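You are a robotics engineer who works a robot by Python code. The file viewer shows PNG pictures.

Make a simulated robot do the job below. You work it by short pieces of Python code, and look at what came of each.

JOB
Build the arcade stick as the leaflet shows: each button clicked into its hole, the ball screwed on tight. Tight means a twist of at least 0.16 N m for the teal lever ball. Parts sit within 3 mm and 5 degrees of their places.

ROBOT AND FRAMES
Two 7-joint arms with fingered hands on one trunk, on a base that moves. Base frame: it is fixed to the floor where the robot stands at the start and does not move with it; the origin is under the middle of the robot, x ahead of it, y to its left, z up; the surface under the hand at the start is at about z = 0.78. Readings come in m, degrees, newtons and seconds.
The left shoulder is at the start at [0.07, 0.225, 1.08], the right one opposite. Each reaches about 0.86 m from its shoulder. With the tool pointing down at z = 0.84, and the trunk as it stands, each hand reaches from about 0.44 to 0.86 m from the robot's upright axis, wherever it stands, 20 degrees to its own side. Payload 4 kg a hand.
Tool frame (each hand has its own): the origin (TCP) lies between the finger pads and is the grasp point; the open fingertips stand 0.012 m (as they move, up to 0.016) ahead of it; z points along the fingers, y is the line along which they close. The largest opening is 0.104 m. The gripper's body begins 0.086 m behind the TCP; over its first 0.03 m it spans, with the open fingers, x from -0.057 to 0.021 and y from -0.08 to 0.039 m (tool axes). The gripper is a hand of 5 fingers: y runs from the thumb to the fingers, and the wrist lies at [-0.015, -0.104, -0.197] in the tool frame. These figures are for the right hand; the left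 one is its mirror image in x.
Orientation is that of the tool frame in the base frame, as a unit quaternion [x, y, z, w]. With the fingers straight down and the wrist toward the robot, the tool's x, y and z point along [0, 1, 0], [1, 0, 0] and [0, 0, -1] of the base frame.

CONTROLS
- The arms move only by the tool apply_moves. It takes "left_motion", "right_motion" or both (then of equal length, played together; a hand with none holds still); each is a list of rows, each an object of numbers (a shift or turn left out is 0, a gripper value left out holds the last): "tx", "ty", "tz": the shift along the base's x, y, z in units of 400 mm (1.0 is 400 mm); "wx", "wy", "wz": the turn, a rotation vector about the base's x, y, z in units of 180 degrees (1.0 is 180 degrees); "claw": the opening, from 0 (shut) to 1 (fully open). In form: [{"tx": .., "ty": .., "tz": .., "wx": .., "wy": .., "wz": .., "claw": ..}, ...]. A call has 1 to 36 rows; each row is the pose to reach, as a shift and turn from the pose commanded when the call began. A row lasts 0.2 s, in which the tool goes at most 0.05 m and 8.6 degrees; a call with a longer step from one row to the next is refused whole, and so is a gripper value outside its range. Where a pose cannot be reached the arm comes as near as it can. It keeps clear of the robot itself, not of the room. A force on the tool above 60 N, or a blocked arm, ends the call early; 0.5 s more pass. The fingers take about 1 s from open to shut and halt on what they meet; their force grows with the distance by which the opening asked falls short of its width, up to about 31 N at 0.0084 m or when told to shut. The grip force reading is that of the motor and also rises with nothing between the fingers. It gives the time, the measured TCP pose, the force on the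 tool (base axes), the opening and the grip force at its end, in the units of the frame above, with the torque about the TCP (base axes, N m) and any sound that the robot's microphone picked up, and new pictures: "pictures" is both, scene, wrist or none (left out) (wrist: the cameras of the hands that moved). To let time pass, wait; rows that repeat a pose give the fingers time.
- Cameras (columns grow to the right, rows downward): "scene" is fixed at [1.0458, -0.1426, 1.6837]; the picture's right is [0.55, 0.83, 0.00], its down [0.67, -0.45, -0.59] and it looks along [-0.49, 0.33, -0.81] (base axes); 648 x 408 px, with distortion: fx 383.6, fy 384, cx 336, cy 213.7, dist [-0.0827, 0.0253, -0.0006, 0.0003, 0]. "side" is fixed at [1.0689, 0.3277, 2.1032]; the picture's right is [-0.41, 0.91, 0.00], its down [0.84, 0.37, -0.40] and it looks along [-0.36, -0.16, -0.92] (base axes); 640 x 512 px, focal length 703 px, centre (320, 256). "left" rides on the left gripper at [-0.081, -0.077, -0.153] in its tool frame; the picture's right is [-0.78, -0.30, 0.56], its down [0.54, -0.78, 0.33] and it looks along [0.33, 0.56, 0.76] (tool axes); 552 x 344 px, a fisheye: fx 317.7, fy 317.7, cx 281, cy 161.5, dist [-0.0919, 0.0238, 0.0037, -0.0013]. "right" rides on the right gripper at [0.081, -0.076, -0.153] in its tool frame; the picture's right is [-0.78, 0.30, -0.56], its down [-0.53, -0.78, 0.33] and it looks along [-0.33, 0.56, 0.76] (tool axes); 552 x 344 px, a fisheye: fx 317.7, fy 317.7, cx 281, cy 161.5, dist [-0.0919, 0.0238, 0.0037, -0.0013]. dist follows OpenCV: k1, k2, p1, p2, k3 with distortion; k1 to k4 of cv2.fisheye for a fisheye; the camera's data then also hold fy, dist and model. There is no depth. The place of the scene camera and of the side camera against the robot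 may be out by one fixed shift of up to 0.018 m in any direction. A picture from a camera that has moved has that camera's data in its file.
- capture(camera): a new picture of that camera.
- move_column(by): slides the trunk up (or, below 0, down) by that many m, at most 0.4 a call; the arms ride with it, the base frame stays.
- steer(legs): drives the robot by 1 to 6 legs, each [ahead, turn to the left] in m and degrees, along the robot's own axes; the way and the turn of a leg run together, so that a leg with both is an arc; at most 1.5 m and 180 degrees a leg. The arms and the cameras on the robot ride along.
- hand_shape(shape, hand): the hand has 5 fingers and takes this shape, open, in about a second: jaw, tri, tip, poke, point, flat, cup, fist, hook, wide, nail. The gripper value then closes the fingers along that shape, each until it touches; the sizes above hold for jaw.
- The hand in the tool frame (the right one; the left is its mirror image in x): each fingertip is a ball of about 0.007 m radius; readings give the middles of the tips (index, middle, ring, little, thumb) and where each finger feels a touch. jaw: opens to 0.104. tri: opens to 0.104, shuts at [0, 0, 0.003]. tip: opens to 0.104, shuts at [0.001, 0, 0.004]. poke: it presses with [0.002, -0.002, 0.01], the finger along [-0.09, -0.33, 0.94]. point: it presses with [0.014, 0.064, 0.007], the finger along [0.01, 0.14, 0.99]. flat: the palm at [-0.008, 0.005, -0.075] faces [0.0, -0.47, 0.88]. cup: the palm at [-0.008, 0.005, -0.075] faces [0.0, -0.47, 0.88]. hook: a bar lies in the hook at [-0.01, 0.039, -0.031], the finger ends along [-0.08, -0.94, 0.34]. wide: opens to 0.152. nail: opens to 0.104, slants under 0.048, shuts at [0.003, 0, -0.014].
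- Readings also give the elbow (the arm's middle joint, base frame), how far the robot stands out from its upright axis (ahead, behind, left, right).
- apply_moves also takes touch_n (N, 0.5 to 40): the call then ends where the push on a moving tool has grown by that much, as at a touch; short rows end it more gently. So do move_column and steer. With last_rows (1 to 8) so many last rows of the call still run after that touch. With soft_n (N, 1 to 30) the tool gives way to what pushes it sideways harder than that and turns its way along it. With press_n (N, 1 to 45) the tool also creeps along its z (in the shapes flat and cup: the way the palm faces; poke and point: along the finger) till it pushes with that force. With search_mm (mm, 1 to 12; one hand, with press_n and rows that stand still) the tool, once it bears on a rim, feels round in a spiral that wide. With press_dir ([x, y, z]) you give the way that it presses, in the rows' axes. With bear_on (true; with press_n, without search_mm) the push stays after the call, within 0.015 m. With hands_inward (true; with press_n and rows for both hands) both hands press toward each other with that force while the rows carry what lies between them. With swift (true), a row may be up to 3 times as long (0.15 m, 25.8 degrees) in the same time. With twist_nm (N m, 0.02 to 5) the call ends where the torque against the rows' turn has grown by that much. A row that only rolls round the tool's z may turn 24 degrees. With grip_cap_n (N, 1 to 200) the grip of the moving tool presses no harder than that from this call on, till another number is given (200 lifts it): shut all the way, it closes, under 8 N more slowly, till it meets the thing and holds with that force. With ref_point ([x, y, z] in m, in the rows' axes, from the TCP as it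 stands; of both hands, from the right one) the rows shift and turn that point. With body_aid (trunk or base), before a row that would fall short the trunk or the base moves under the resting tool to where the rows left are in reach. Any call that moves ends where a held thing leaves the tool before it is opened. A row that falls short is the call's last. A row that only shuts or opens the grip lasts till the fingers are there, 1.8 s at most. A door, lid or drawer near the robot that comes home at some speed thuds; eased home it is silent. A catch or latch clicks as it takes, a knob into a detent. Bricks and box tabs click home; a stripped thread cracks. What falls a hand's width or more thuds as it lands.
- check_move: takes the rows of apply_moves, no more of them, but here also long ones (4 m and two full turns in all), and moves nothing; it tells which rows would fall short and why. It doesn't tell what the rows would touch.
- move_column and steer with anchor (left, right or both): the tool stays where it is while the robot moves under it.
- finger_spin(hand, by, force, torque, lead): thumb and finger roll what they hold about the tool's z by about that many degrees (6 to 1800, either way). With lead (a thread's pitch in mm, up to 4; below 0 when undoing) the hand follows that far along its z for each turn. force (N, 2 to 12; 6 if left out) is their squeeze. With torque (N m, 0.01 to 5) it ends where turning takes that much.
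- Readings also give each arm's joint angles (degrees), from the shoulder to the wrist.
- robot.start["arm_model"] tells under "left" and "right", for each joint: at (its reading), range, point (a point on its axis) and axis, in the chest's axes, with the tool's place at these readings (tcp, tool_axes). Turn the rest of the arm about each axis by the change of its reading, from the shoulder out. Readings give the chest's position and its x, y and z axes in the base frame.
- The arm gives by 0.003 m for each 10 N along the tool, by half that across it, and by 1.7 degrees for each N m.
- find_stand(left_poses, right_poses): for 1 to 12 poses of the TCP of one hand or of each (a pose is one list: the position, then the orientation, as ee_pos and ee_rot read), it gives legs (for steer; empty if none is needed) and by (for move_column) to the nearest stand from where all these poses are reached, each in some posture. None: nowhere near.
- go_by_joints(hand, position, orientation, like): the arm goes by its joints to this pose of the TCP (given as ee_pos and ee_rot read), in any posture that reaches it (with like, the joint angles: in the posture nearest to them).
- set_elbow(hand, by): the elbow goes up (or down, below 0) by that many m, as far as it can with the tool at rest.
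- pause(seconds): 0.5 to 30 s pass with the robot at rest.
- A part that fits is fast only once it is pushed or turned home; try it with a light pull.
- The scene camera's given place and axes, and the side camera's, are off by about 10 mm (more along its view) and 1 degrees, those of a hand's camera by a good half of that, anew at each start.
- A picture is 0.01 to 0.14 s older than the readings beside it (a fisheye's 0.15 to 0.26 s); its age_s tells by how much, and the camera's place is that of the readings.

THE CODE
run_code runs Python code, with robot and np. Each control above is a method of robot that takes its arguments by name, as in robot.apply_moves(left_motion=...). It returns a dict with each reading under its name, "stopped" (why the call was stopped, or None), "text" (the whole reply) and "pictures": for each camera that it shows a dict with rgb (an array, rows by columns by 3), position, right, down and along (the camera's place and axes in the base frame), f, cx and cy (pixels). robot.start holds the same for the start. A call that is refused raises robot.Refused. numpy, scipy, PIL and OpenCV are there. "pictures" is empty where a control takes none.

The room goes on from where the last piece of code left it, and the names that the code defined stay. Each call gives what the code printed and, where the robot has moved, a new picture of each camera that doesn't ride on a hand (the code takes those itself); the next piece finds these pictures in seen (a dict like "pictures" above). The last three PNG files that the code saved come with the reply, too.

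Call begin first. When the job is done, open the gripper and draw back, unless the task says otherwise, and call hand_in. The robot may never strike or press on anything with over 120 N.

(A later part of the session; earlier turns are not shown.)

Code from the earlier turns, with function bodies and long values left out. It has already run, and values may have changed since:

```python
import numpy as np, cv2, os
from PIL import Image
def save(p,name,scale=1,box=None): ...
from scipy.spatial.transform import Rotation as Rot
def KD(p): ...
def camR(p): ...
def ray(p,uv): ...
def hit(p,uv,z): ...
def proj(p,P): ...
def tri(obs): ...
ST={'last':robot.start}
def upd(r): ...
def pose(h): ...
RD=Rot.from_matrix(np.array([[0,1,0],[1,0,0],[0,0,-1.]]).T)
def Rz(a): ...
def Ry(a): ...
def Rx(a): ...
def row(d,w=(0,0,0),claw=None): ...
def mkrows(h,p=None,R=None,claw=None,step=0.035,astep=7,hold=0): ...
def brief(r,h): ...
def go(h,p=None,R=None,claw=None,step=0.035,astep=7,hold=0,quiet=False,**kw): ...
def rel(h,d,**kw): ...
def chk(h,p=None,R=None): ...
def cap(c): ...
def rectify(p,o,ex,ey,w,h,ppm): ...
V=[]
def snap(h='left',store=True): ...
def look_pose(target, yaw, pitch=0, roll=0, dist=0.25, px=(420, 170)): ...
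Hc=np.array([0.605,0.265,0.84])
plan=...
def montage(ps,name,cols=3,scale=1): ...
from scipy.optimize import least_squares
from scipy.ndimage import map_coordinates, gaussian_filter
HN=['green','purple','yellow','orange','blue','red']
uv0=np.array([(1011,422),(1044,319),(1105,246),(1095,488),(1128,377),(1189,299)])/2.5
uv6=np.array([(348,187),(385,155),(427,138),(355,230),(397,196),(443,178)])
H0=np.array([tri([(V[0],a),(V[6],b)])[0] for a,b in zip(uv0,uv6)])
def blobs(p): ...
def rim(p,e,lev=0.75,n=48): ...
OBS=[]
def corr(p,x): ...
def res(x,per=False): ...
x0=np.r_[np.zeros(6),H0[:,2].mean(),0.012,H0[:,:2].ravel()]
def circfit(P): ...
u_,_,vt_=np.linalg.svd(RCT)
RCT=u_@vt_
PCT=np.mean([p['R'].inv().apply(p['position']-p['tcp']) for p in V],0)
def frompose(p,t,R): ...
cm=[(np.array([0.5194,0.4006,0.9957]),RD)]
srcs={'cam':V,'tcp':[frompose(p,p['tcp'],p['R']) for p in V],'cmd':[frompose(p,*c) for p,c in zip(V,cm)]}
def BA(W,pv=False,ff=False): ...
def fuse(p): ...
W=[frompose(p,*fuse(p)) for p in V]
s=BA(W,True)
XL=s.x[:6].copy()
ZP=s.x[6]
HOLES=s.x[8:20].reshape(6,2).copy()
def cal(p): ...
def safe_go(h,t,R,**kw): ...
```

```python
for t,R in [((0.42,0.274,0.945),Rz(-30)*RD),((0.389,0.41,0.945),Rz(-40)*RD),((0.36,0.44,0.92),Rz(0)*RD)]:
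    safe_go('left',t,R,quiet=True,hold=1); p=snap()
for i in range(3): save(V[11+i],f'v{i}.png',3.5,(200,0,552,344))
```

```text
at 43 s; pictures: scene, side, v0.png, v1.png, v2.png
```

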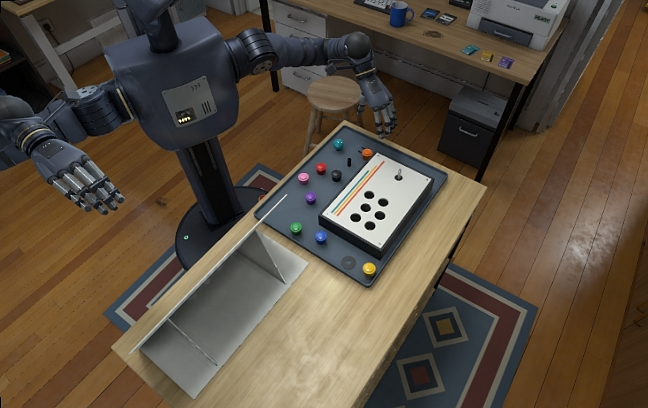

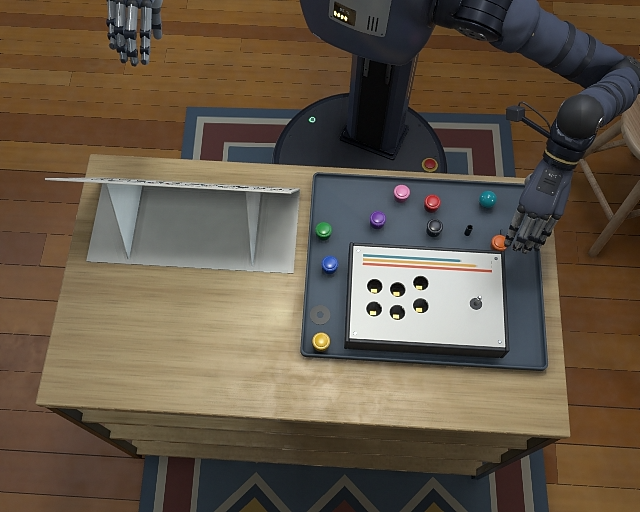

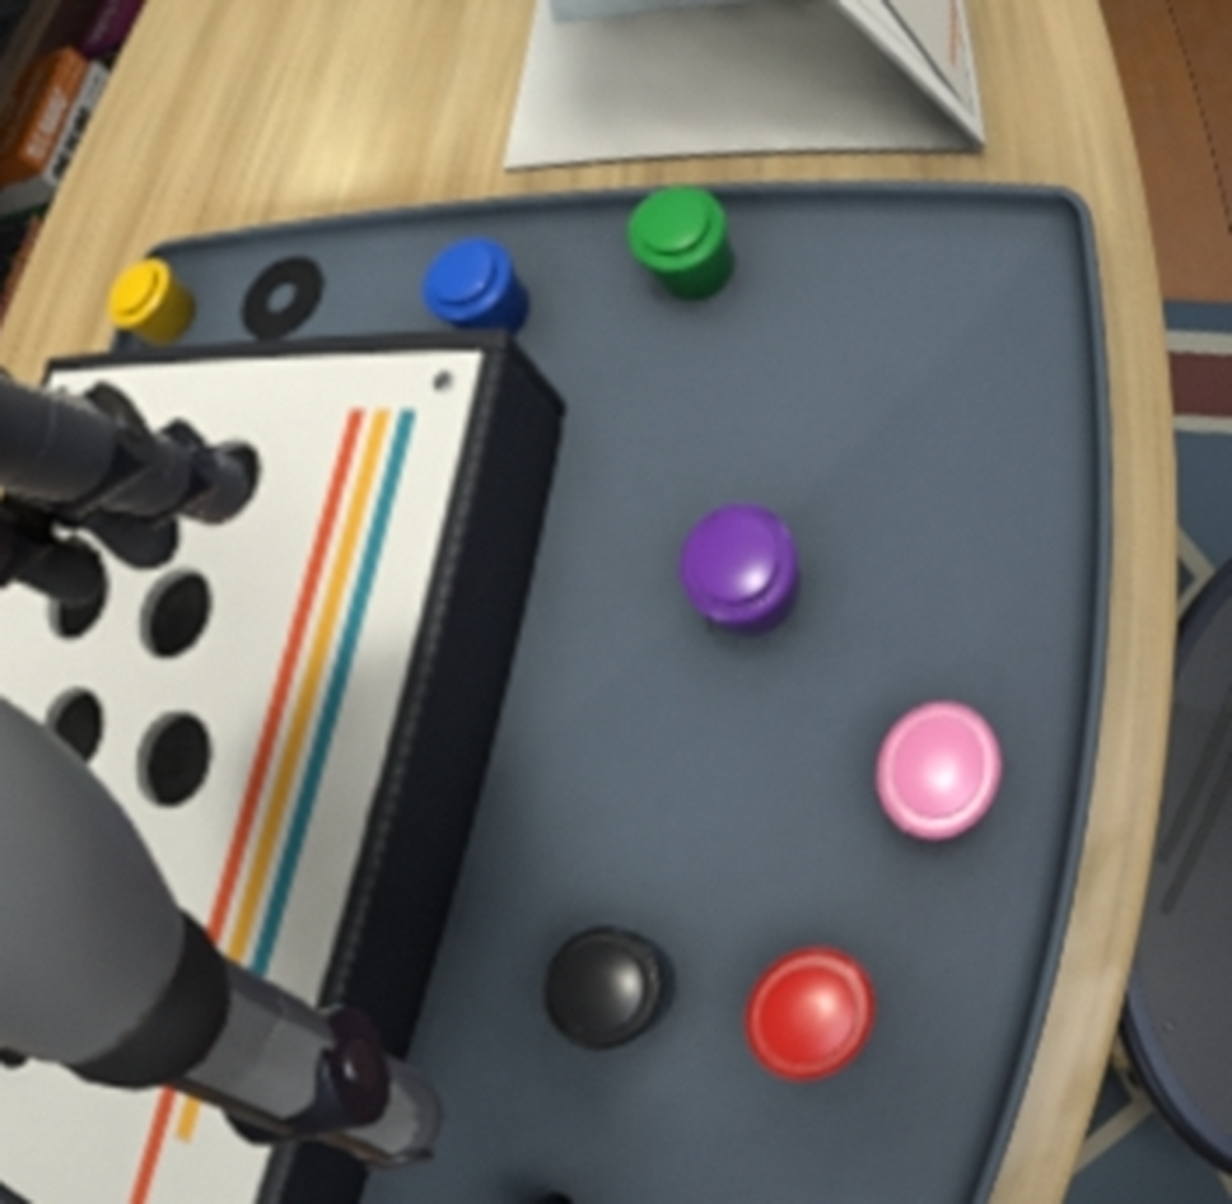

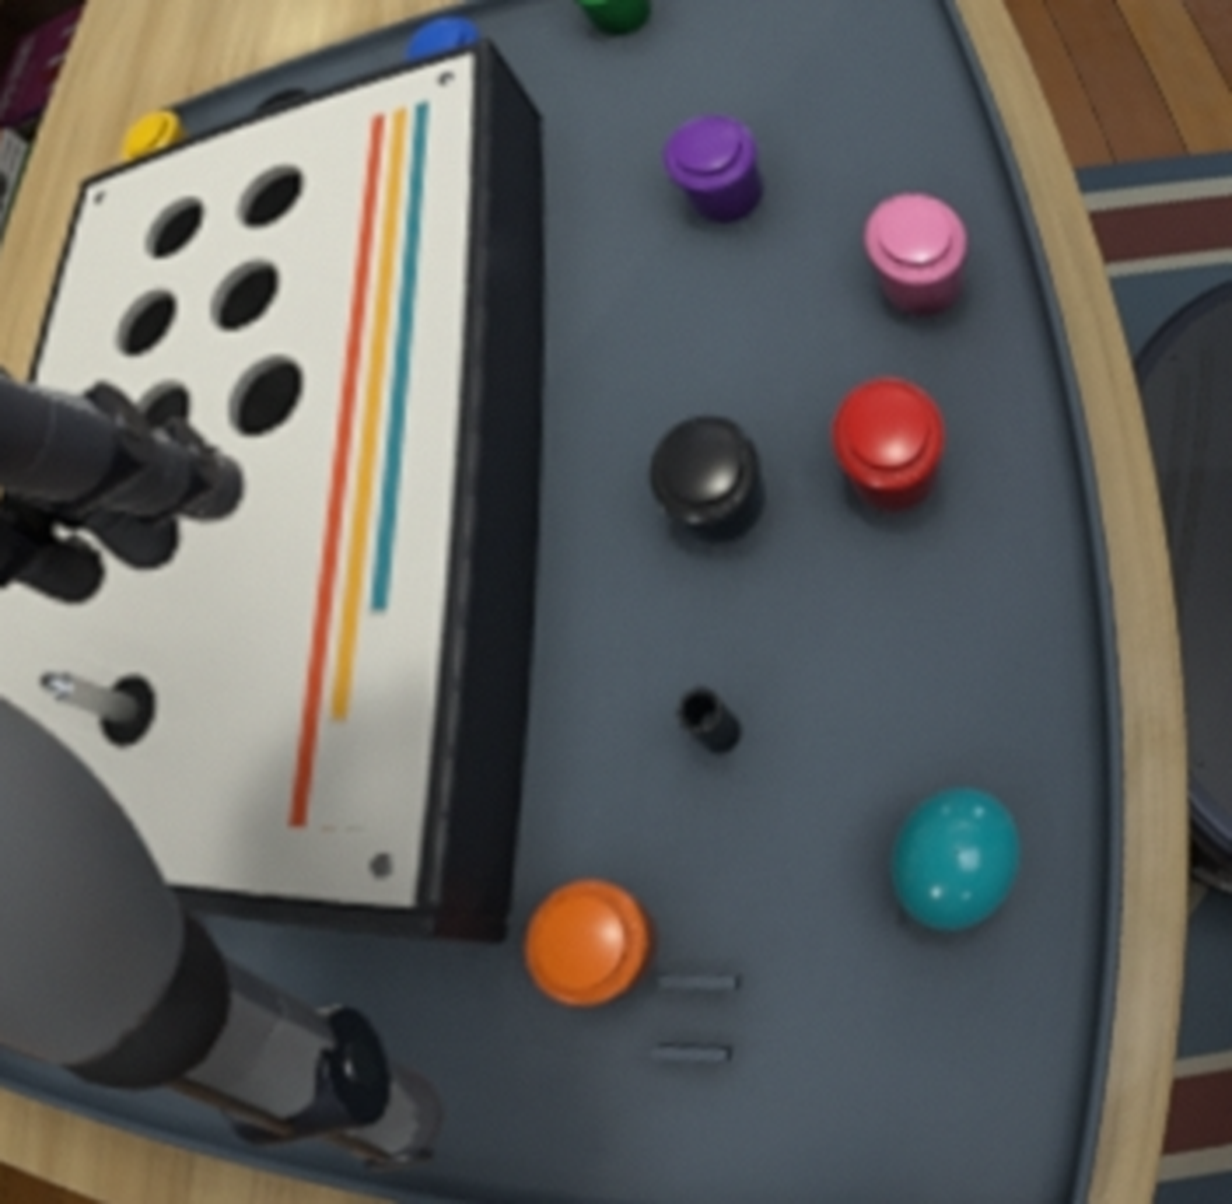

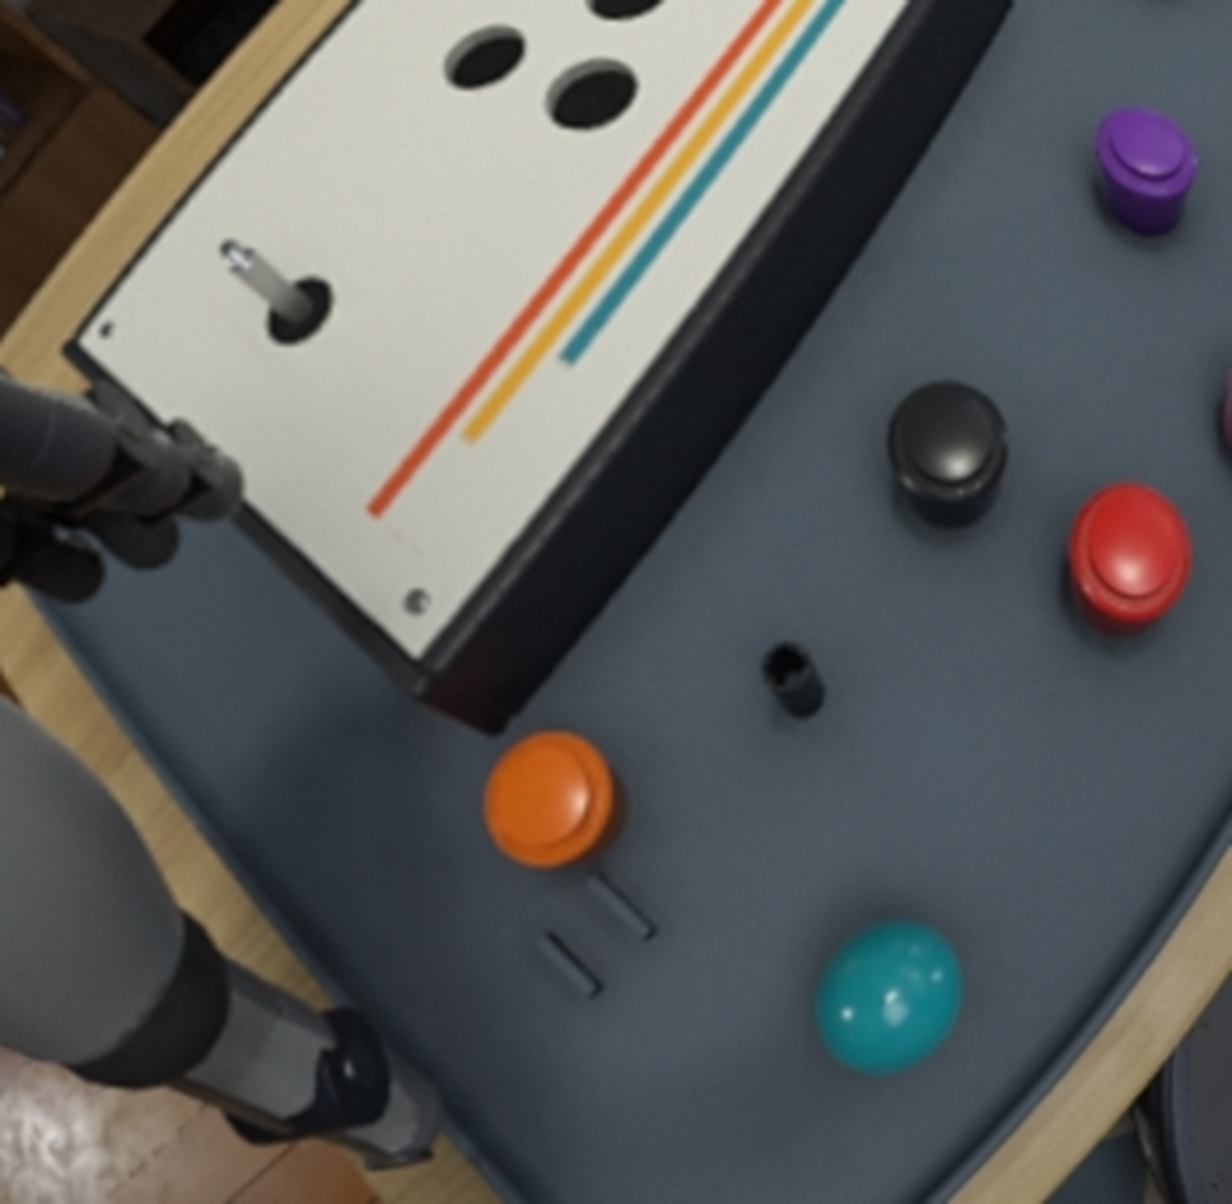

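```python
from scipy.spatial import ConvexHull
HUE={'green':(65,18),'purple':(137,10),'yellow':(23,7),'orange':(11,7),'blue':(111,9),'red':(0,7),'teal':(92,8),'pink':(165,10)}
def cmask(p,name,up=4,box=None):
    im=p['rgb']
    im=cv2.resize(im,None,fx=up,fy=up,interpolation=cv2.INTER_CUBIC)
    hsv=cv2.cvtColor(im,cv2.COLOR_RGB2HSV).astype(int); h0,dh=HUE[name]
    d=np.abs((hsv[...,0]-h0+90)%180-90)
    smin={'yellow':170,'orange':150,'blue':150,'pink':70,'teal':150}.get(name,120)
    return ((d<=dh)&(hsv[...,1]>smin)&(hsv[...,2]>25)).astype(np.uint8)
def ccontour(p,name,uv,up=4,maxd=25):
    m=cmask(p,name,up); m=cv2.morphologyEx(m,cv2.MORPH_OPEN,np.ones((5,5),np.uint8))
    cs,_=cv2.findContours(m,cv2.RETR_EXTERNAL,cv2.CHAIN_APPROX_NONE); best=None
    for c in cs:
        a=cv2.contourArea(c)/up/up
        if a<120: continue
        c=(c[:,0,:]+.5)/up-.5
        d=np.linalg.norm(c.mean(0)-uv)
        if d<maxd and (best is None or a>best[0]): best=(a,c)
    if best is None: return None
    c=best[1]; H,Wd=p['rgb'].shape[:2]
    c=c[(c[:,0]>1)&(c[:,0]<Wd-2)&(c[:,1]>1)&(c[:,1]<H-2)]
    return c[::max(1,len(c)//60)]
TH=np.linspace(0,2*np.pi,48,endpoint=False)
def ring(c,r,z,R=None):
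    P=np.c_[r*np.cos(TH),r*np.sin(TH),np.full(len(TH),z)]
    if R is not None: P=R.apply(P)
    return P+np.array(c)
def sdist(q,pieces,pts):
    out=[]
    for P in pieces:
        uv=proj(q,P); eq=ConvexHull(uv).equations
        out.append((pts@eq[:,:2].T+eq[:,2]).max(1))
    return np.min(out,0)
def bpieces(c,g,R=None):
    # c: centre of flange top ; g: r_body,r_flange,r_plunger,h_total_below,h_flange,h_plunger
    rb,rf,rp,hb,hf,hp=g
    return [np.r_[ring(c,rb,-hb,R),ring(c,rb,-hf,R)],np.r_[ring(c,rf,-hf,R),ring(c,rf,0,R)],np.r_[ring(c,rp,0,R),ring(c,rp,hp,R)]]
def overlay(q,rings,name,box=None,scale=5,pts=None,col=(255,255,255)):
    im=cv2.resize(q['rgb'],None,fx=scale,fy=scale,interpolation=cv2.INTER_CUBIC).copy()
    for P in rings:
        uv=(proj(q,P).reshape(-1,2)+.5)*scale-.5
        for a in uv: cv2.circle(im,(int(round(a[0])),int(round(a[1]))),1,col,-1)
    if pts is not None:
        for a in (np.array(pts).reshape(-1,2)+.5)*scale-.5: cv2.circle(im,(int(round(a[0])),int(round(a[1]))),2,(255,0,255),-1)
    if box is not None:
        b=[int(max(0,v)*scale) for v in box]; im=im[b[1]:b[3],b[0]:b[2]]
    if name: Image.fromarray(im).save(name)
    return im
Q=[cal(p) for p in V]
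def uvv(x,y): return ((x+.5)/3.5-.5+200,(y+.5)/3.5-.5)
B0={'purple':tri([(Q[11],uvv(738,555)),(Q[12],uvv(711,145)),(Q[13],uvv(1147,143))])[0],
'red':tri([(Q[11],uvv(808,1015)),(Q[12],uvv(888,425)),(Q[13],uvv(1135,545))])[0],
'orange':tri([(Q[12],uvv(582,945)),(Q[13],uvv(545,795))])[0],
'pink':tri([(Q[11],uvv(938,762)),(Q[12],uvv(916,229))])[0],
'green':tri([(Q[11],uvv(675,220)),(Q[3],(493,17))])[0],
'blue':tri([(Q[11],uvv(462,272)),(Q[3],(453,48)),(Q[10],(519,105))])[0],
'yellow':tri([(Q[11],uvv(133,290)),(Q[2],(385,98)),(Q[6],(486,79))])[0]}
for k,v in B0.items(): print(k,v)
BALL=tri([(Q[12],uvv(955,858)),(Q[13],uvv(890,997))]); print(BALL)
print('sleeve top',tri([(Q[12],uvv(701,708)),(Q[13],uvv(786,664))]))
print('shaft top',tri([(Q[12],uvv(48,683)),(Q[13],uvv(229,248)),(Q[0],(331,251))]))
print('washer',tri([(Q[11],uvv(282,297)),(Q[2],(441.5,105.5)),(Q[6],(517,125.5)),(Q[10],(430.5,87))]))
```

```text
purple [0.4197 0.1811 0.8139]
red [0.3382 0.2702 0.8153]
orange [0.372  0.4284 0.8047]
pink [0.3436 0.2029 0.8136]
green [0.4897 0.0912 0.8109]
blue [0.551  0.1351 0.8142]
yellow [0.6992 0.1842 0.8155]
(array([0.2843, 0.3725, 0.8068]), [array([0.3, 0. ]), array([-0.2, -0.3])])
sleeve top (array([0.3645, 0.3595, 0.8157]), [array([-0.3, -0.1]), array([0.2, 0.4])])
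shaft top (array([0.5226, 0.4227, 0.8763]), [array([ 0.1, -1. ]), array([-0.4,  0.9]), array([-0.3, -0.1])])
washer (array([0.6477, 0.158 , 0.7899]), [array([-0.3,  0.7]), array([0.3, 0.2]), array([ 0.3, -0.4]), array([ 0.2, -0.6])])
at 43 s; pictures: none, as the robot has not moved
```

```python
BO=[]
for k in HN:
    for i,q in enumerate(Q):
        c=np.r_[B0[k][:2],0.806]; uv=proj(q,c)
        if not(12<uv[0]<540 and 12<uv[1]<332): continue
        if k in('yellow','blue') and i in (4,12,0,5): continue
        if k=='blue' and i in(11,3): continue
        pts=ccontour(q,k,uv)
        if pts is not None: BO.append((k,i,pts))
print([(k,i) for k,i,_ in BO])
def f(x):
    out=[]
    g=[x[0],x[1],x[2],x[3],0.004,x[4]]
    for n,(k,i,pts) in enumerate(BO):
        j=HN.index(k); out.append(sdist(Q[i],bpieces([x[6+2*j],x[7+2*j],x[5]],g),pts+x[18+2*n:20+2*n]))
    out.append(x[18:]*3)
    out.append([(x[0]-0.0145)/0.001,(x[2]-0.0125)/0.001])
    return np.concatenate(out)
x0=np.r_[0.0145,0.0165,0.0125,0.025,0.003,0.811,np.concatenate([B0[k][:2] for k in HN]),np.zeros(2*len(BO))]
s=least_squares(f,x0,loss='soft_l1',f_scale=0.5,x_scale=np.r_[np.full(18,0.001),np.ones(2*len(BO))],max_nfev=25)
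print(s.x[:6],s.x[6:18].reshape(6,2),np.std(s.fun)); print(s.x[18:].reshape(-1,2).round(1).T)
G=[s.x[0],s.x[1],s.x[2],s.x[3],0.004,s.x[4]]; BT={k:np.r_[s.x[6+2*j:8+2*j],s.x[5]] for j,k in enumerate(HN)}
ims=[]
for k,i,pts in BO[:24]:
    uv=proj(Q[i],BT[k]-[0,0,0.008]); ims.append(overlay(Q[i],bpieces(BT[k],G),None,(uv[0]-28,uv[1]-28,uv[0]+28,uv[1]+28),5,pts))
montage(ims,'m.png',6)
```

```text
[('green', 3), ('green', 11), ('purple', 9), ('purple', 11), ('purple', 12), ('purple', 13), ('yellow', 1), ('yellow', 2), ('yellow', 3), ('yellow', 6), ('yellow', 7), ('yellow', 8), ('yellow', 9), ('yellow', 10), ('yellow', 11), ('orange', 12), ('orange', 13), ('blue', 2), ('blue', 8), ('blue', 9), ('blue', 10), ('red', 11), ('red', 12), ('red', 13)]
[0.0117 0.0163 0.0125 0.0224 0.0032 0.8112] [[0.4892 0.0925]
 [0.42   0.183 ]
 [0.7042 0.1836]
 [0.3693 0.4268]
 [0.5508 0.1344]
 [0.3385 0.2708]] 0.632876301663344
[[ 0.  -0.1  0.4  0.1  0.  -0.7  0.4 -0.7  0.3  0.5  0.1 -1.2  0.4 -0.1 -0.1 -0.   0.  -0.4 -0.5  0.1  0.4  0.1  0.1 -0.6]
 [-0.2  0.1 -0.4  0.6 -0.2  0.1  0.   0.2  0.1 -0.4 -0.2 -0.1  0.1 -0.3  0.5 -0.1  0.1  0.1 -0.1  0.6 -0.2  0.4 -0.1 -0.1]]
at 43 s; pictures: m.png
```

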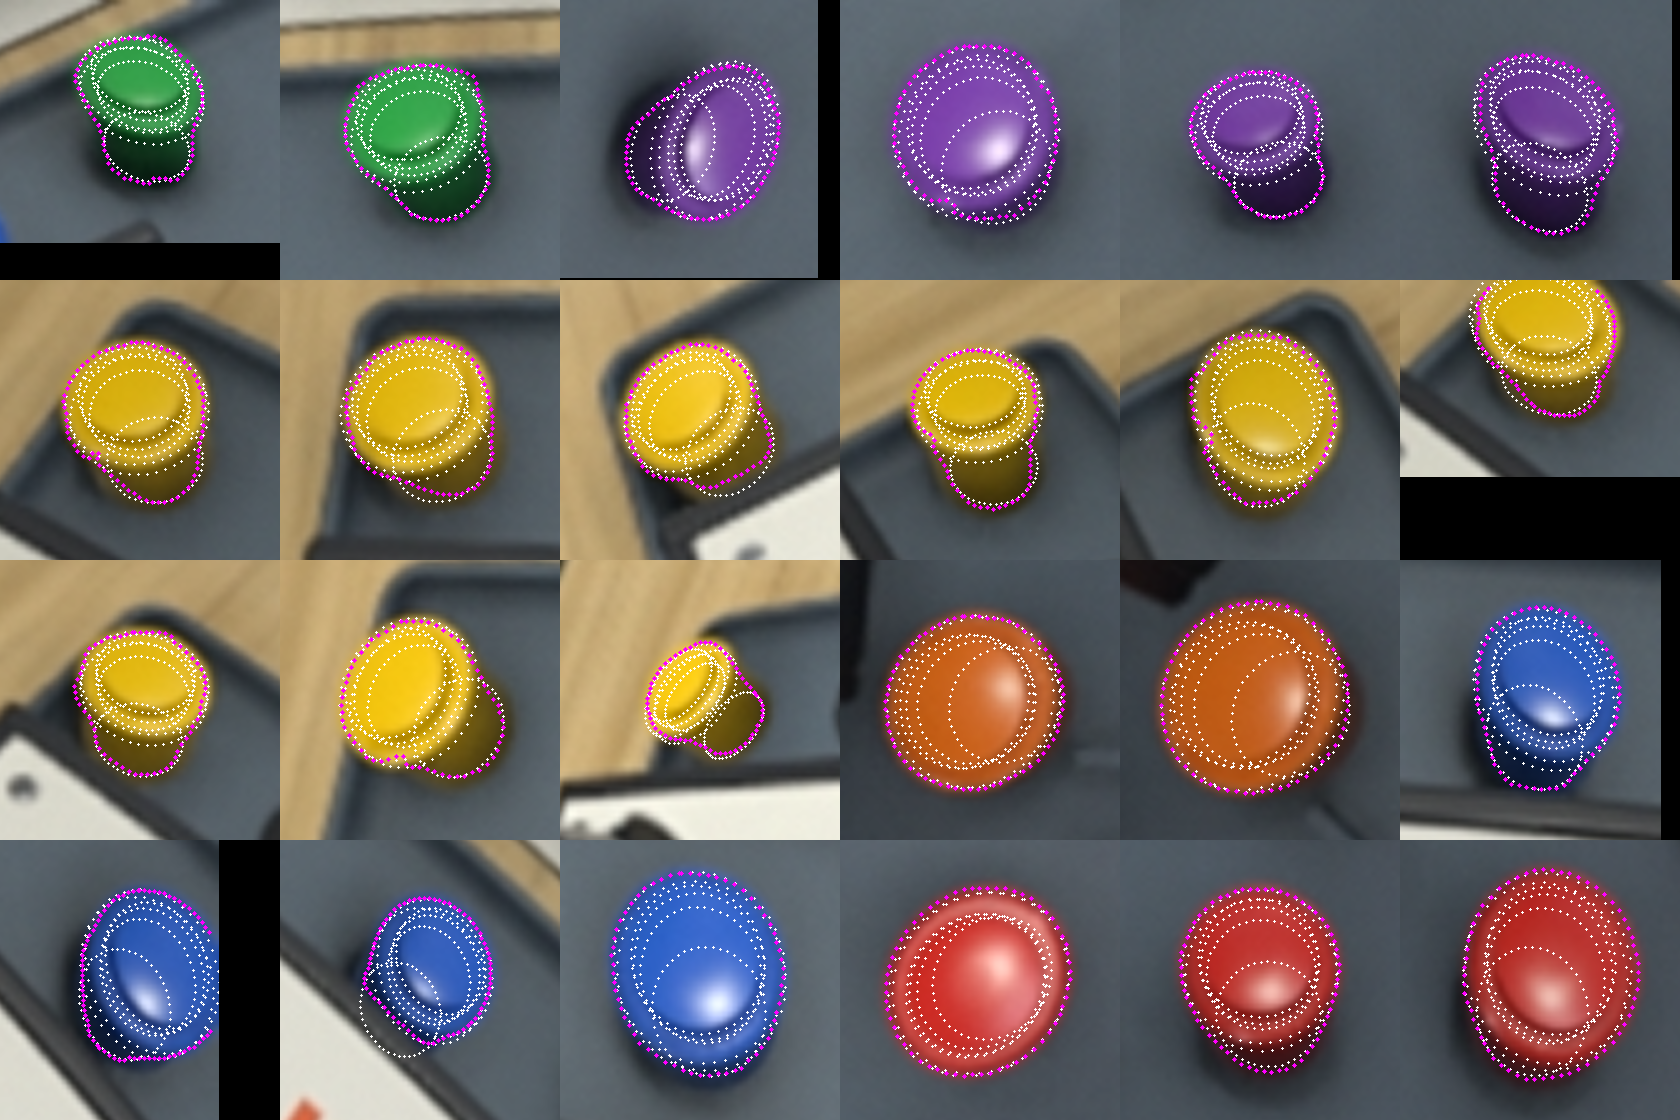

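```python
go('left',[0.42,0.36,0.96],Rz(-15)*RD,quiet=True)
def claw(h,c,n=1,**kw):
    return upd(robot.apply_moves(**{h+'_motion':[row((0,0,0),claw=c)]*n},**kw))
TIPS={}; ims=[]
for sh in ['tri','tip','nail']:
    upd(robot.hand_shape(shape=sh,hand='left'))
    for c in [0.5,0.32,0.12]:
        r=claw('left',c,2); p=snap(store=False); TIPS[sh,c]=p
        print(sh,c,ST['last']['left_width'],p['tips'].round(4).tolist())
        q=cal(p); rings=[q['ft']+q['fR'].apply(t) for t in p['tips'][[0,1,4]]]
        ims.append(overlay(q,[],None,(120,100,380,344),2,proj(q,rings)))
montage(ims,'m.png',3)
```

```text
tri 0.5 0.0512 [[-0.0077, 0.0318, 0.0045], [0.0092, 0.0333, 0.0036], [0.0252, -0.0066, -0.0553], [0.0367, -0.0081, -0.0615], [0.0, -0.0341, 0.0026]]
tri 0.32 0.0339 [[-0.0079, 0.0242, 0.0039], [0.0086, 0.0231, 0.0034], [0.0246, -0.0073, -0.0557], [0.0359, -0.0076, -0.0619], [0.0002, -0.0252, 0.0029]]
tri 0.12 0.0128 [[-0.0088, 0.0131, 0.0035], [0.0093, 0.013, 0.0033], [0.0247, -0.0071, -0.0549], [0.0368, -0.0076, -0.0625], [0.0001, -0.0139, 0.0029]]
tip 0.5 0.0517 [[-0.0001, 0.0325, 0.004], [0.0083, -0.0029, -0.0479], [0.0247, -0.0071, -0.0549], [0.036, -0.0084, -0.0627], [0.0008, -0.0355, 0.003]]
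tip 0.32 0.0323 [[0.0, 0.024, 0.0039], [0.0082, -0.0044, -0.0468], [0.0247, -0.0071, -0.0549], [0.0358, -0.0087, -0.0608], [-0.0008, -0.0238, 0.0036]]
tip 0.12 0.0119 [[-0.0006, 0.0121, 0.0035], [0.0093, -0.0046, -0.0465], [0.0247, -0.0071, -0.0549], [0.037, -0.0076, -0.0617], [-0.0007, -0.0144, 0.0027]]
nail 0.5 0.0524 [[0.0, 0.0334, -0.0106], [0.0088, -0.0042, -0.0477], [0.0241, -0.0064, -0.0562], [0.0368, -0.0083, -0.0603], [0.0001, -0.0345, -0.0122]]
nail 0.32 0.0331 [[-0.0017, 0.0228, -0.0145], [0.0097, -0.0036, -0.0475], [0.0241, -0.0064, -0.0562], [0.0361, -0.0078, -0.0618], [-0.001, -0.0251, -0.0153]]
nail 0.12 0.0128 [[-0.0032, 0.0127, -0.0139], [0.0097, -0.0036, -0.0475], [0.0248, -0.0066, -0.0544], [0.0361, -0.0078, -0.0618], [-0.0033, -0.0139, -0.0149]]
at 65 s; pictures: scene, side, m.png
```

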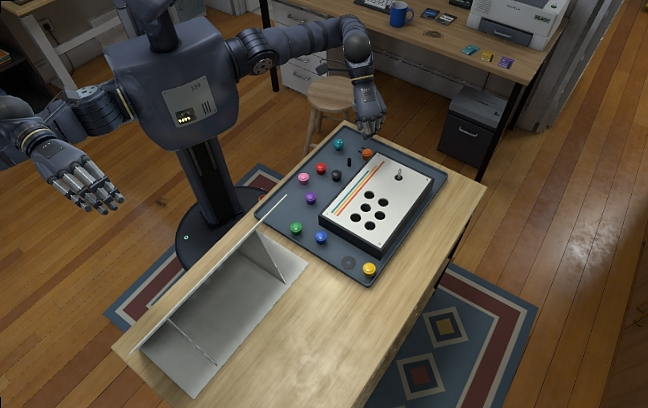

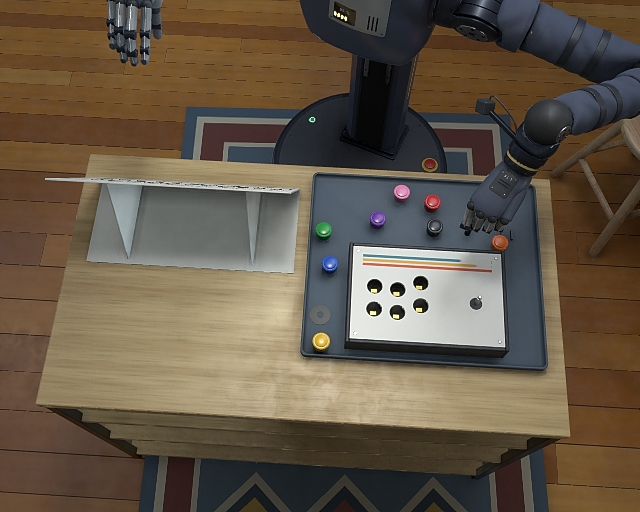

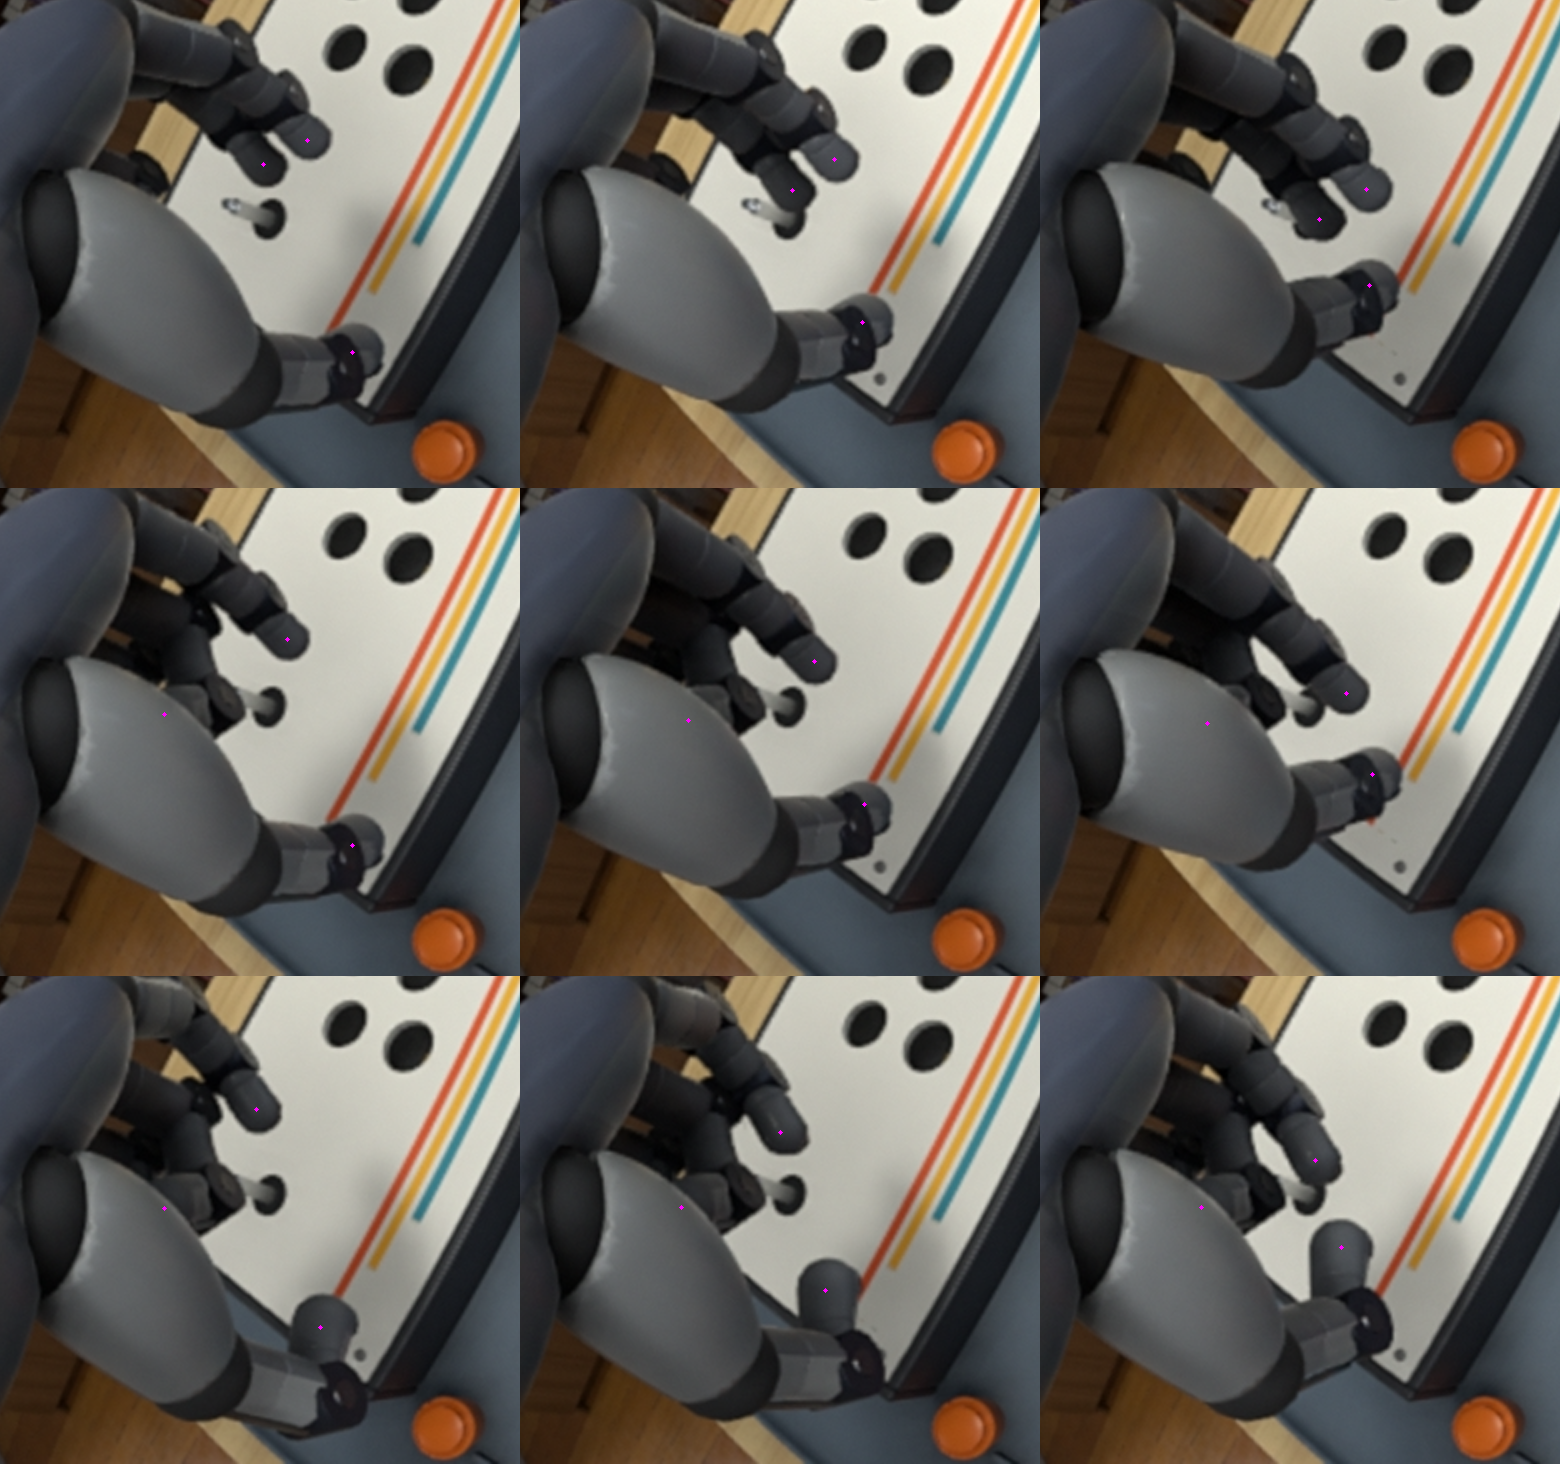

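```python
c1=hit(Q[11],uvv(507,332),ZP); c2=hit(Q[13],uvv(420,692),ZP); c3=hit(Q[13],uvv(64,348),ZP); c4=hit(Q[1],(395,86),ZP)
print(c1,c2,c3,c4)
ey=(c2-c1)/np.linalg.norm(c2-c1); ex=np.array([ey[1],-ey[0],0]); print('yaw',np.degrees(np.arctan2(ex[1],ex[0])))
def cf(P): P=np.array(P); P=np.r_[P[:2],ZP]-c1; return np.array([P@ex,P@ey])
for k in HN: print(k,cf(BT[k]))
print('corners',cf(c2),cf(c3),cf(c4),'washer',cf([0.6477,0.158]),'sleeve',cf([0.3645,0.3595]),'ball',cf(BALL[0]),'holes',[cf(h) for h in HOLES])
print('leaflet corner low',hit(Q[11],uvv(982,147),0.781),cf(hit(Q[11],uvv(982,147),0.781)),'top',cf([0.557,0.046]))
upd(robot.hand_shape(shape='tri',hand='left')); claw('left',0.32)
go('left',[0.50,0.35,0.93],Rz(-10)*RD,quiet=True)
go('left',[0.50,0.35,0.858],Rz(-10)*RD,hold=2)
r=rel('left',[0,0,-0.012],step=0.001,touch_n=2)
r=upd(robot.pause(seconds=1)); print(r['text'])
rel('left',[0,0,0.06],quiet=True)
```

```text
[0.5041 0.1566 0.8397] [0.3986 0.436  0.8397] [0.5859 0.5068 0.8397] [0.6868 0.2286 0.8397]
yaw 20.692851965905135
green [-0.0367 -0.0547]
purple [-0.0694  0.0544]
yellow [ 0.1967 -0.0454]
orange [-0.0307  0.3004]
blue [ 0.0358 -0.0373]
red [-0.1146  0.1654]
corners [-0.      0.2987] [0.2003 0.2987] [0.1963 0.0028] washer [ 0.1348 -0.0494] sleeve [-0.0589  0.2392] ball [-0.1293  0.2796] holes [array([0.1228, 0.1387]), array([0.1388, 0.0948]), array([0.1349, 0.051 ]), array([0.0769, 0.1386]), array([0.0929, 0.0948]), array([0.089 , 0.0509])]
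leaflet corner low [0.4122 0.001  0.781 ] [-0.141 -0.113] top [ 0.0104 -0.1221]
left t 70.4 pos [0.5001 0.351  0.8601] rot [ 0.765  0.644  0.002 -0.001] F [-0.1, -0.2, 0.5] M [0.0, 0.01, 0.02] w 0.0326 gf 0.0 stopped None
   > left_mean force: [-0.22, 0.22, -0.73]
   > right_mean force: [0.65, -0.03, 0.3]
   > left joints allow a turn about the tool's z of: [180.0, -150.0]
left t 72.9 pos [0.4993 0.3487 0.8548] rot [ 0.765  0.644  0.003 -0.001] F [-0.3, 0.5, 0.5] M [0.0, -0.01, 0.0] w 0.0336 gf 0.1 stopped stopped in row 10 (left hand): the force on the tool changed by as much as was asked; the commanded pose now lies on the row's line, as far along as the tool got
   > left joints allow a turn about the tool's z of: [180.0, -150.0]
   > stopped in row 10 (left hand): the force on the tool changed by as much as was asked; the commanded pose now lies on the row's line, as far along as the tool got
time: 73.9
left_ee_pos: [0.4991, 0.3506, 0.8556]
left_ee_rot: [0.765, 0.644, 0.003, -0.001]
left_wrist_force: [0.3, 0.2, -0.1]
left_mean force: [0.19, 0.02, -0.11]
left_moment: [0.01, 0.02, 0.02]
left_width: 0.0336
left_grip_force: 0.1
left_shape: tri
left_fingertips: [[-0.0094, 0.0237, 0.0038], [0.0089, 0.0244, 0.0038], [0.0248, -0.0066, -0.0544], [0.0366, -0.0081, -0.0617], [0.0001, -0.0259, 0.0031]]
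left_joint angles: [-43.0, 104.4, 30.9, 117.8, 69.8, -42.1, 39.5]
left_elbow: [0.1442, 0.5419, 1.1331]
right_ee_pos: [0.4411, -0.2573, 1.1417]
right_ee_rot: [0.547, 0.796, 0.213, 0.145]
right_wrist_force: [0.8, -0.4, 0.3]
right_mean force: [-0.07, -0.13, -0.29]
right_moment: [-0.02, -0.02, 0.04]
right_width: 0.1036
right_grip_force: 0.1
right_shape: jaw
right_fingertips: [[0.006, 0.0585, 0.0029], [-0.0106, 0.059, 0.0036], [-0.0275, 0.0587, -0.0002], [-0.0428, 0.0568, -0.019], [0.0005, -0.0594, 0.0025]]
right_joint angles: [100.3, 85.3, -57.3, 133.1, -94.2, 62.6, -144.7]
right_elbow: [0.1128, -0.5527, 1.0974]
trunk travel left (down, up): [-0.573, 0.367]
robot x, y, heading: [0.0009, -0.0018, 0.2]
stands out: [0.562, 0.27, 0.617, 0.622]
chest position: [-0.0009, -0.0004, 1.0829]
chest axes: [[1.0, 0.0, -0.0001], [0.0, 1.0, 0.0], [0.0001, 0.0, 1.0]]
at 75 s; pictures: scene, side
```

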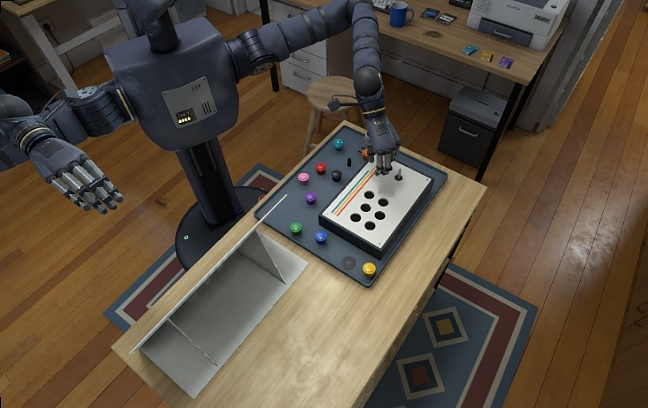

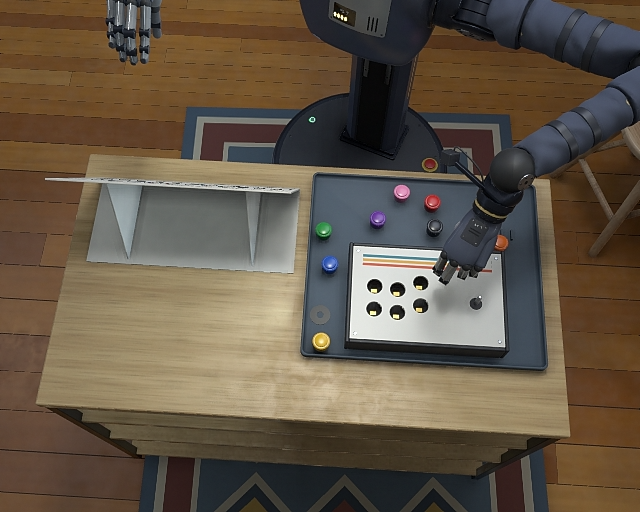

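```python
def fpose(h='left'):
    p=snap(h,store=False); t,R=fuse(p); return t,R,p
go('left',[0.50,0.35,0.860],Rz(-10)*RD,hold=2,quiet=True)
for i in range(12):
    r=upd(robot.apply_moves(left_motion=[row((0,0,-0.001))]*4))
    t,R,p=fpose()
    print(i,t,r['left_mean force'],ST['last']['left_mean force'],[ (k,v) for k,v in r.items() if 'touch' in k])
    if ST['last']['left_mean force'][2]>4: break
print(ST['last']['text'])
rel('left',[0,0,0.06],quiet=True)
```

```text
0 [0.4999 0.3514 0.8599] [0.12, 0.21, -0.15] [-0.02, 0.05, -0.25] []
1 [0.4988 0.3515 0.8595] [0.28, -0.25, -0.01] [-0.26, 0.36, -0.4] []
2 [0.4994 0.3516 0.8578] [0.03, -0.15, -0.08] [0.29, -0.02, 0.15] []
3 [0.4992 0.3502 0.8571] [-0.08, 0.06, -0.26] [-0.38, -0.21, -0.03] []
4 [0.4997 0.3504 0.8558] [0.3, 0.04, 0.18] [-0.33, -0.49, -0.21] []
5 [0.4997 0.3509 0.8553] [-0.36, -0.07, -0.02] [0.05, 0.14, 0.28] []
6 [0.498  0.3515 0.8548] [0.1, 0.41, 0.25] [-0.25, 0.12, 0.07] []
7 [0.4988 0.3508 0.8535] [0.02, -0.04, 0.15] [0.1, -0.03, 0.04] []
8 [0.4988 0.3508 0.8523] [0.14, 0.0, 0.36] [0.07, -0.3, -0.03] []
9 [0.4989 0.3507 0.8519] [0.07, 0.2, 1.48] [0.02, 0.13, 1.32] [('left_touch', [[-0.0128, 0.0243, 0.0123], [0.0132, 0.0217, 0.0111], None, None, [-0.0044, -0.0278, 0.0116]])]
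10 [0.4985 0.3509 0.8509] [0.01, 0.38, 3.84] [0.26, -0.23, 2.82] [('left_touch', [[-0.0106, 0.0243, 0.0128], None, None, None, [-0.004, -0.0276, 0.012]])]
11 [0.5003 0.35   0.8519] [-0.28, 0.62, 5.57] [-0.2, 0.7, 5.68] [('left_touch', [[-0.0115, 0.025, 0.0121], None, None, None, [-0.004, -0.0293, 0.0118]])]
time: 93.0
left_ee_pos: [0.5001, 0.3498, 0.8518]
left_ee_rot: [0.768, 0.641, -0.002, 0.0]
left_wrist_force: [1.5, 0.9, 6.4]
left_mean force: [-0.2, 0.7, 5.68]
left_moment: [0.0, 0.16, -0.04]
left_width: 0.035
left_grip_force: 0.0
left_shape: tri
left_fingertips: [[-0.0081, 0.025, 0.0037], [0.0093, 0.0235, 0.0043], [0.0252, -0.0068, -0.0552], [0.0364, -0.0069, -0.0616], [-0.0001, -0.0248, 0.0032]]
left_touch: [[-0.0126, 0.026, 0.0118], -, -, -, [-0.0023, -0.029, 0.0121]]
left_joint angles: [-42.5, 105.5, 29.2, 117.0, 71.0, -40.2, 38.8]
left_elbow: [0.1494, 0.539, 1.1388]
right_ee_pos: [0.4405, -0.2577, 1.1419]
right_ee_rot: [0.547, 0.796, 0.214, 0.144]
right_wrist_force: [0.1, 0.1, -1.6]
right_mean force: [0.06, 0.05, 0.31]
right_moment: [0.02, 0.0, 0.0]
right_width: 0.1036
right_grip_force: 0.0
right_shape: jaw
right_fingertips: [[0.006, 0.0585, 0.0029], [-0.0106, 0.059, 0.0036], [-0.0275, 0.0587, -0.0002], [-0.0428, 0.0568, -0.019], [0.0005, -0.0594, 0.0025]]
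right_joint angles: [100.3, 85.3, -57.3, 133.1, -94.2, 62.6, -144.7]
right_elbow: [0.1128, -0.5527, 1.0974]
trunk travel left (down, up): [-0.573, 0.367]
robot x, y, heading: [0.0009, -0.0018, 0.2]
stands out: [0.563, 0.27, 0.616, 0.623]
chest position: [-0.0003, -0.0013, 1.0825]
chest axes: [[1.0, 0.0, 0.0005], [0.0, 1.0, 0.0003], [-0.0005, -0.0003, 1.0]]
at 94 s; pictures: scene, side
```

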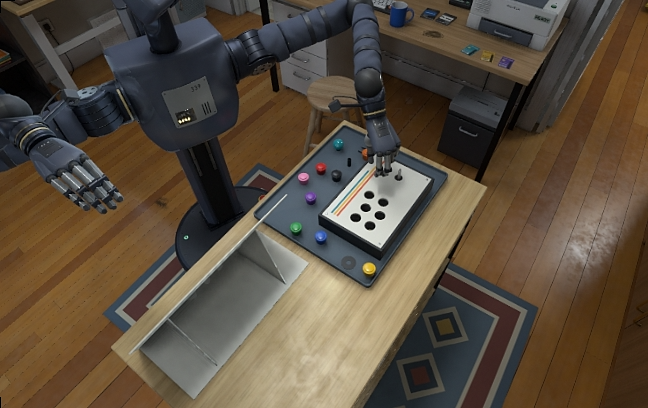

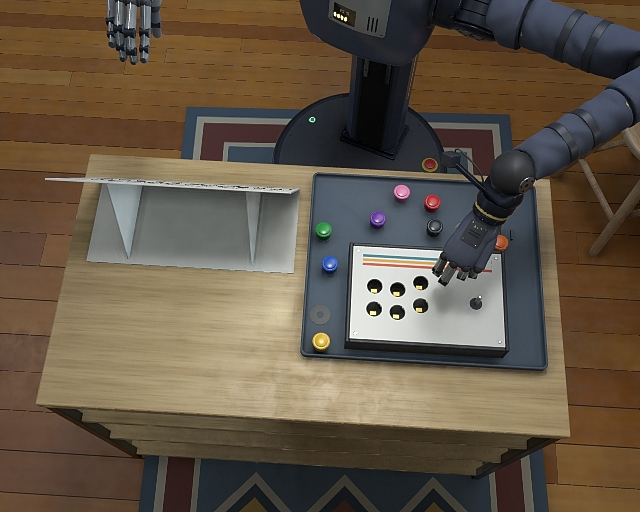

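```python
G[0]=0.0125
def fitbutton(q,k,c0,free_z=False,show=None,excl=None,g=None):
    g=g or G
    uv=proj(q,np.array(c0)-[0,0,0.005]); pts=ccontour(q,k,uv,maxd=30)
    if pts is None: print('not found'); return None
    def f(x):
        c=np.r_[x[:2],x[2] if free_z else c0[2]]
        return np.r_[sdist(q,bpieces(c,g),pts),(x[2]-c0[2])*100]
    s=least_squares(f,np.array(c0,float),loss='cauchy',f_scale=0.5,x_scale=0.001)
    c=s.x.copy()
    if not free_z: c[2]=c0[2]
    if show: overlay(q,bpieces(c,g),show,(uv[0]-60,uv[1]-60,uv[0]+60,uv[1]+60),7,pts)
    return c
def settle(h,t,R,tol=0.0005,n=3,**kw):
    for i in range(n):
        ft,fR,p=fpose(h); d=np.array(t)-ft; w=(R*fR.inv()).as_rotvec()
        if np.linalg.norm(d)<tol*1.6 and np.linalg.norm(w)<np.radians(0.4): break
        if i==n-1: break
        upd(robot.apply_moves(**{h+'_motion':[row(d*0.8,w*0.8)]*2},**kw))
    return ft,fR,p
YAW={'yellow':0,'purple':-15,'green':-14,'red':-20,'blue':-4,'orange':-69}
k='yellow'; R=Rz(YAW[k])*RD
safe_go('left',np.r_[BT[k][:2],0.915],R,claw=0.52,quiet=True)
go('left',np.r_[BT[k][:2],0.855],R,hold=1,touch_n=6)
ft,fR,p=settle('left',np.r_[BT[k][:2],0.855],R); q=cal(p)
c=fitbutton(q,k,BT[k],show='b.png'); print(ft,c,c-BT[k]); save(p,'l.png',2)
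```

```text
NOT MOVED left hand would fall short: row 8 (row 8: joint 1, 2 at its end (1 is at the shoulder); short by 0.025 m and 1.0 degrees; another posture of the arm reaches the last pose; with body_aid the robot looks for a place from which the rows are in reach)
left t 103.3 pos [0.6724 0.2102 0.8644] rot [ 0.717  0.697  0.003 -0.002] F [0.6, -0.1, -0.2] M [-0.02, 0.03, -0.02] w 0.0349 gf 0.1 stopped None
   > left hand out of reach, approached as far as the arm can: row 7 (row 7: joint 1, 2 at its end (1 is at the shoulder); short by 0.009 m and 0.0 degrees)
   > left joints allow a turn about the tool's z of: [20.0, 0.0]
[0.6726 0.2103 0.8641] [0.7043 0.1842 0.8112] [0.0001 0.0006 0.    ]
at 106 s; pictures: scene, side, b.png, l.png
```

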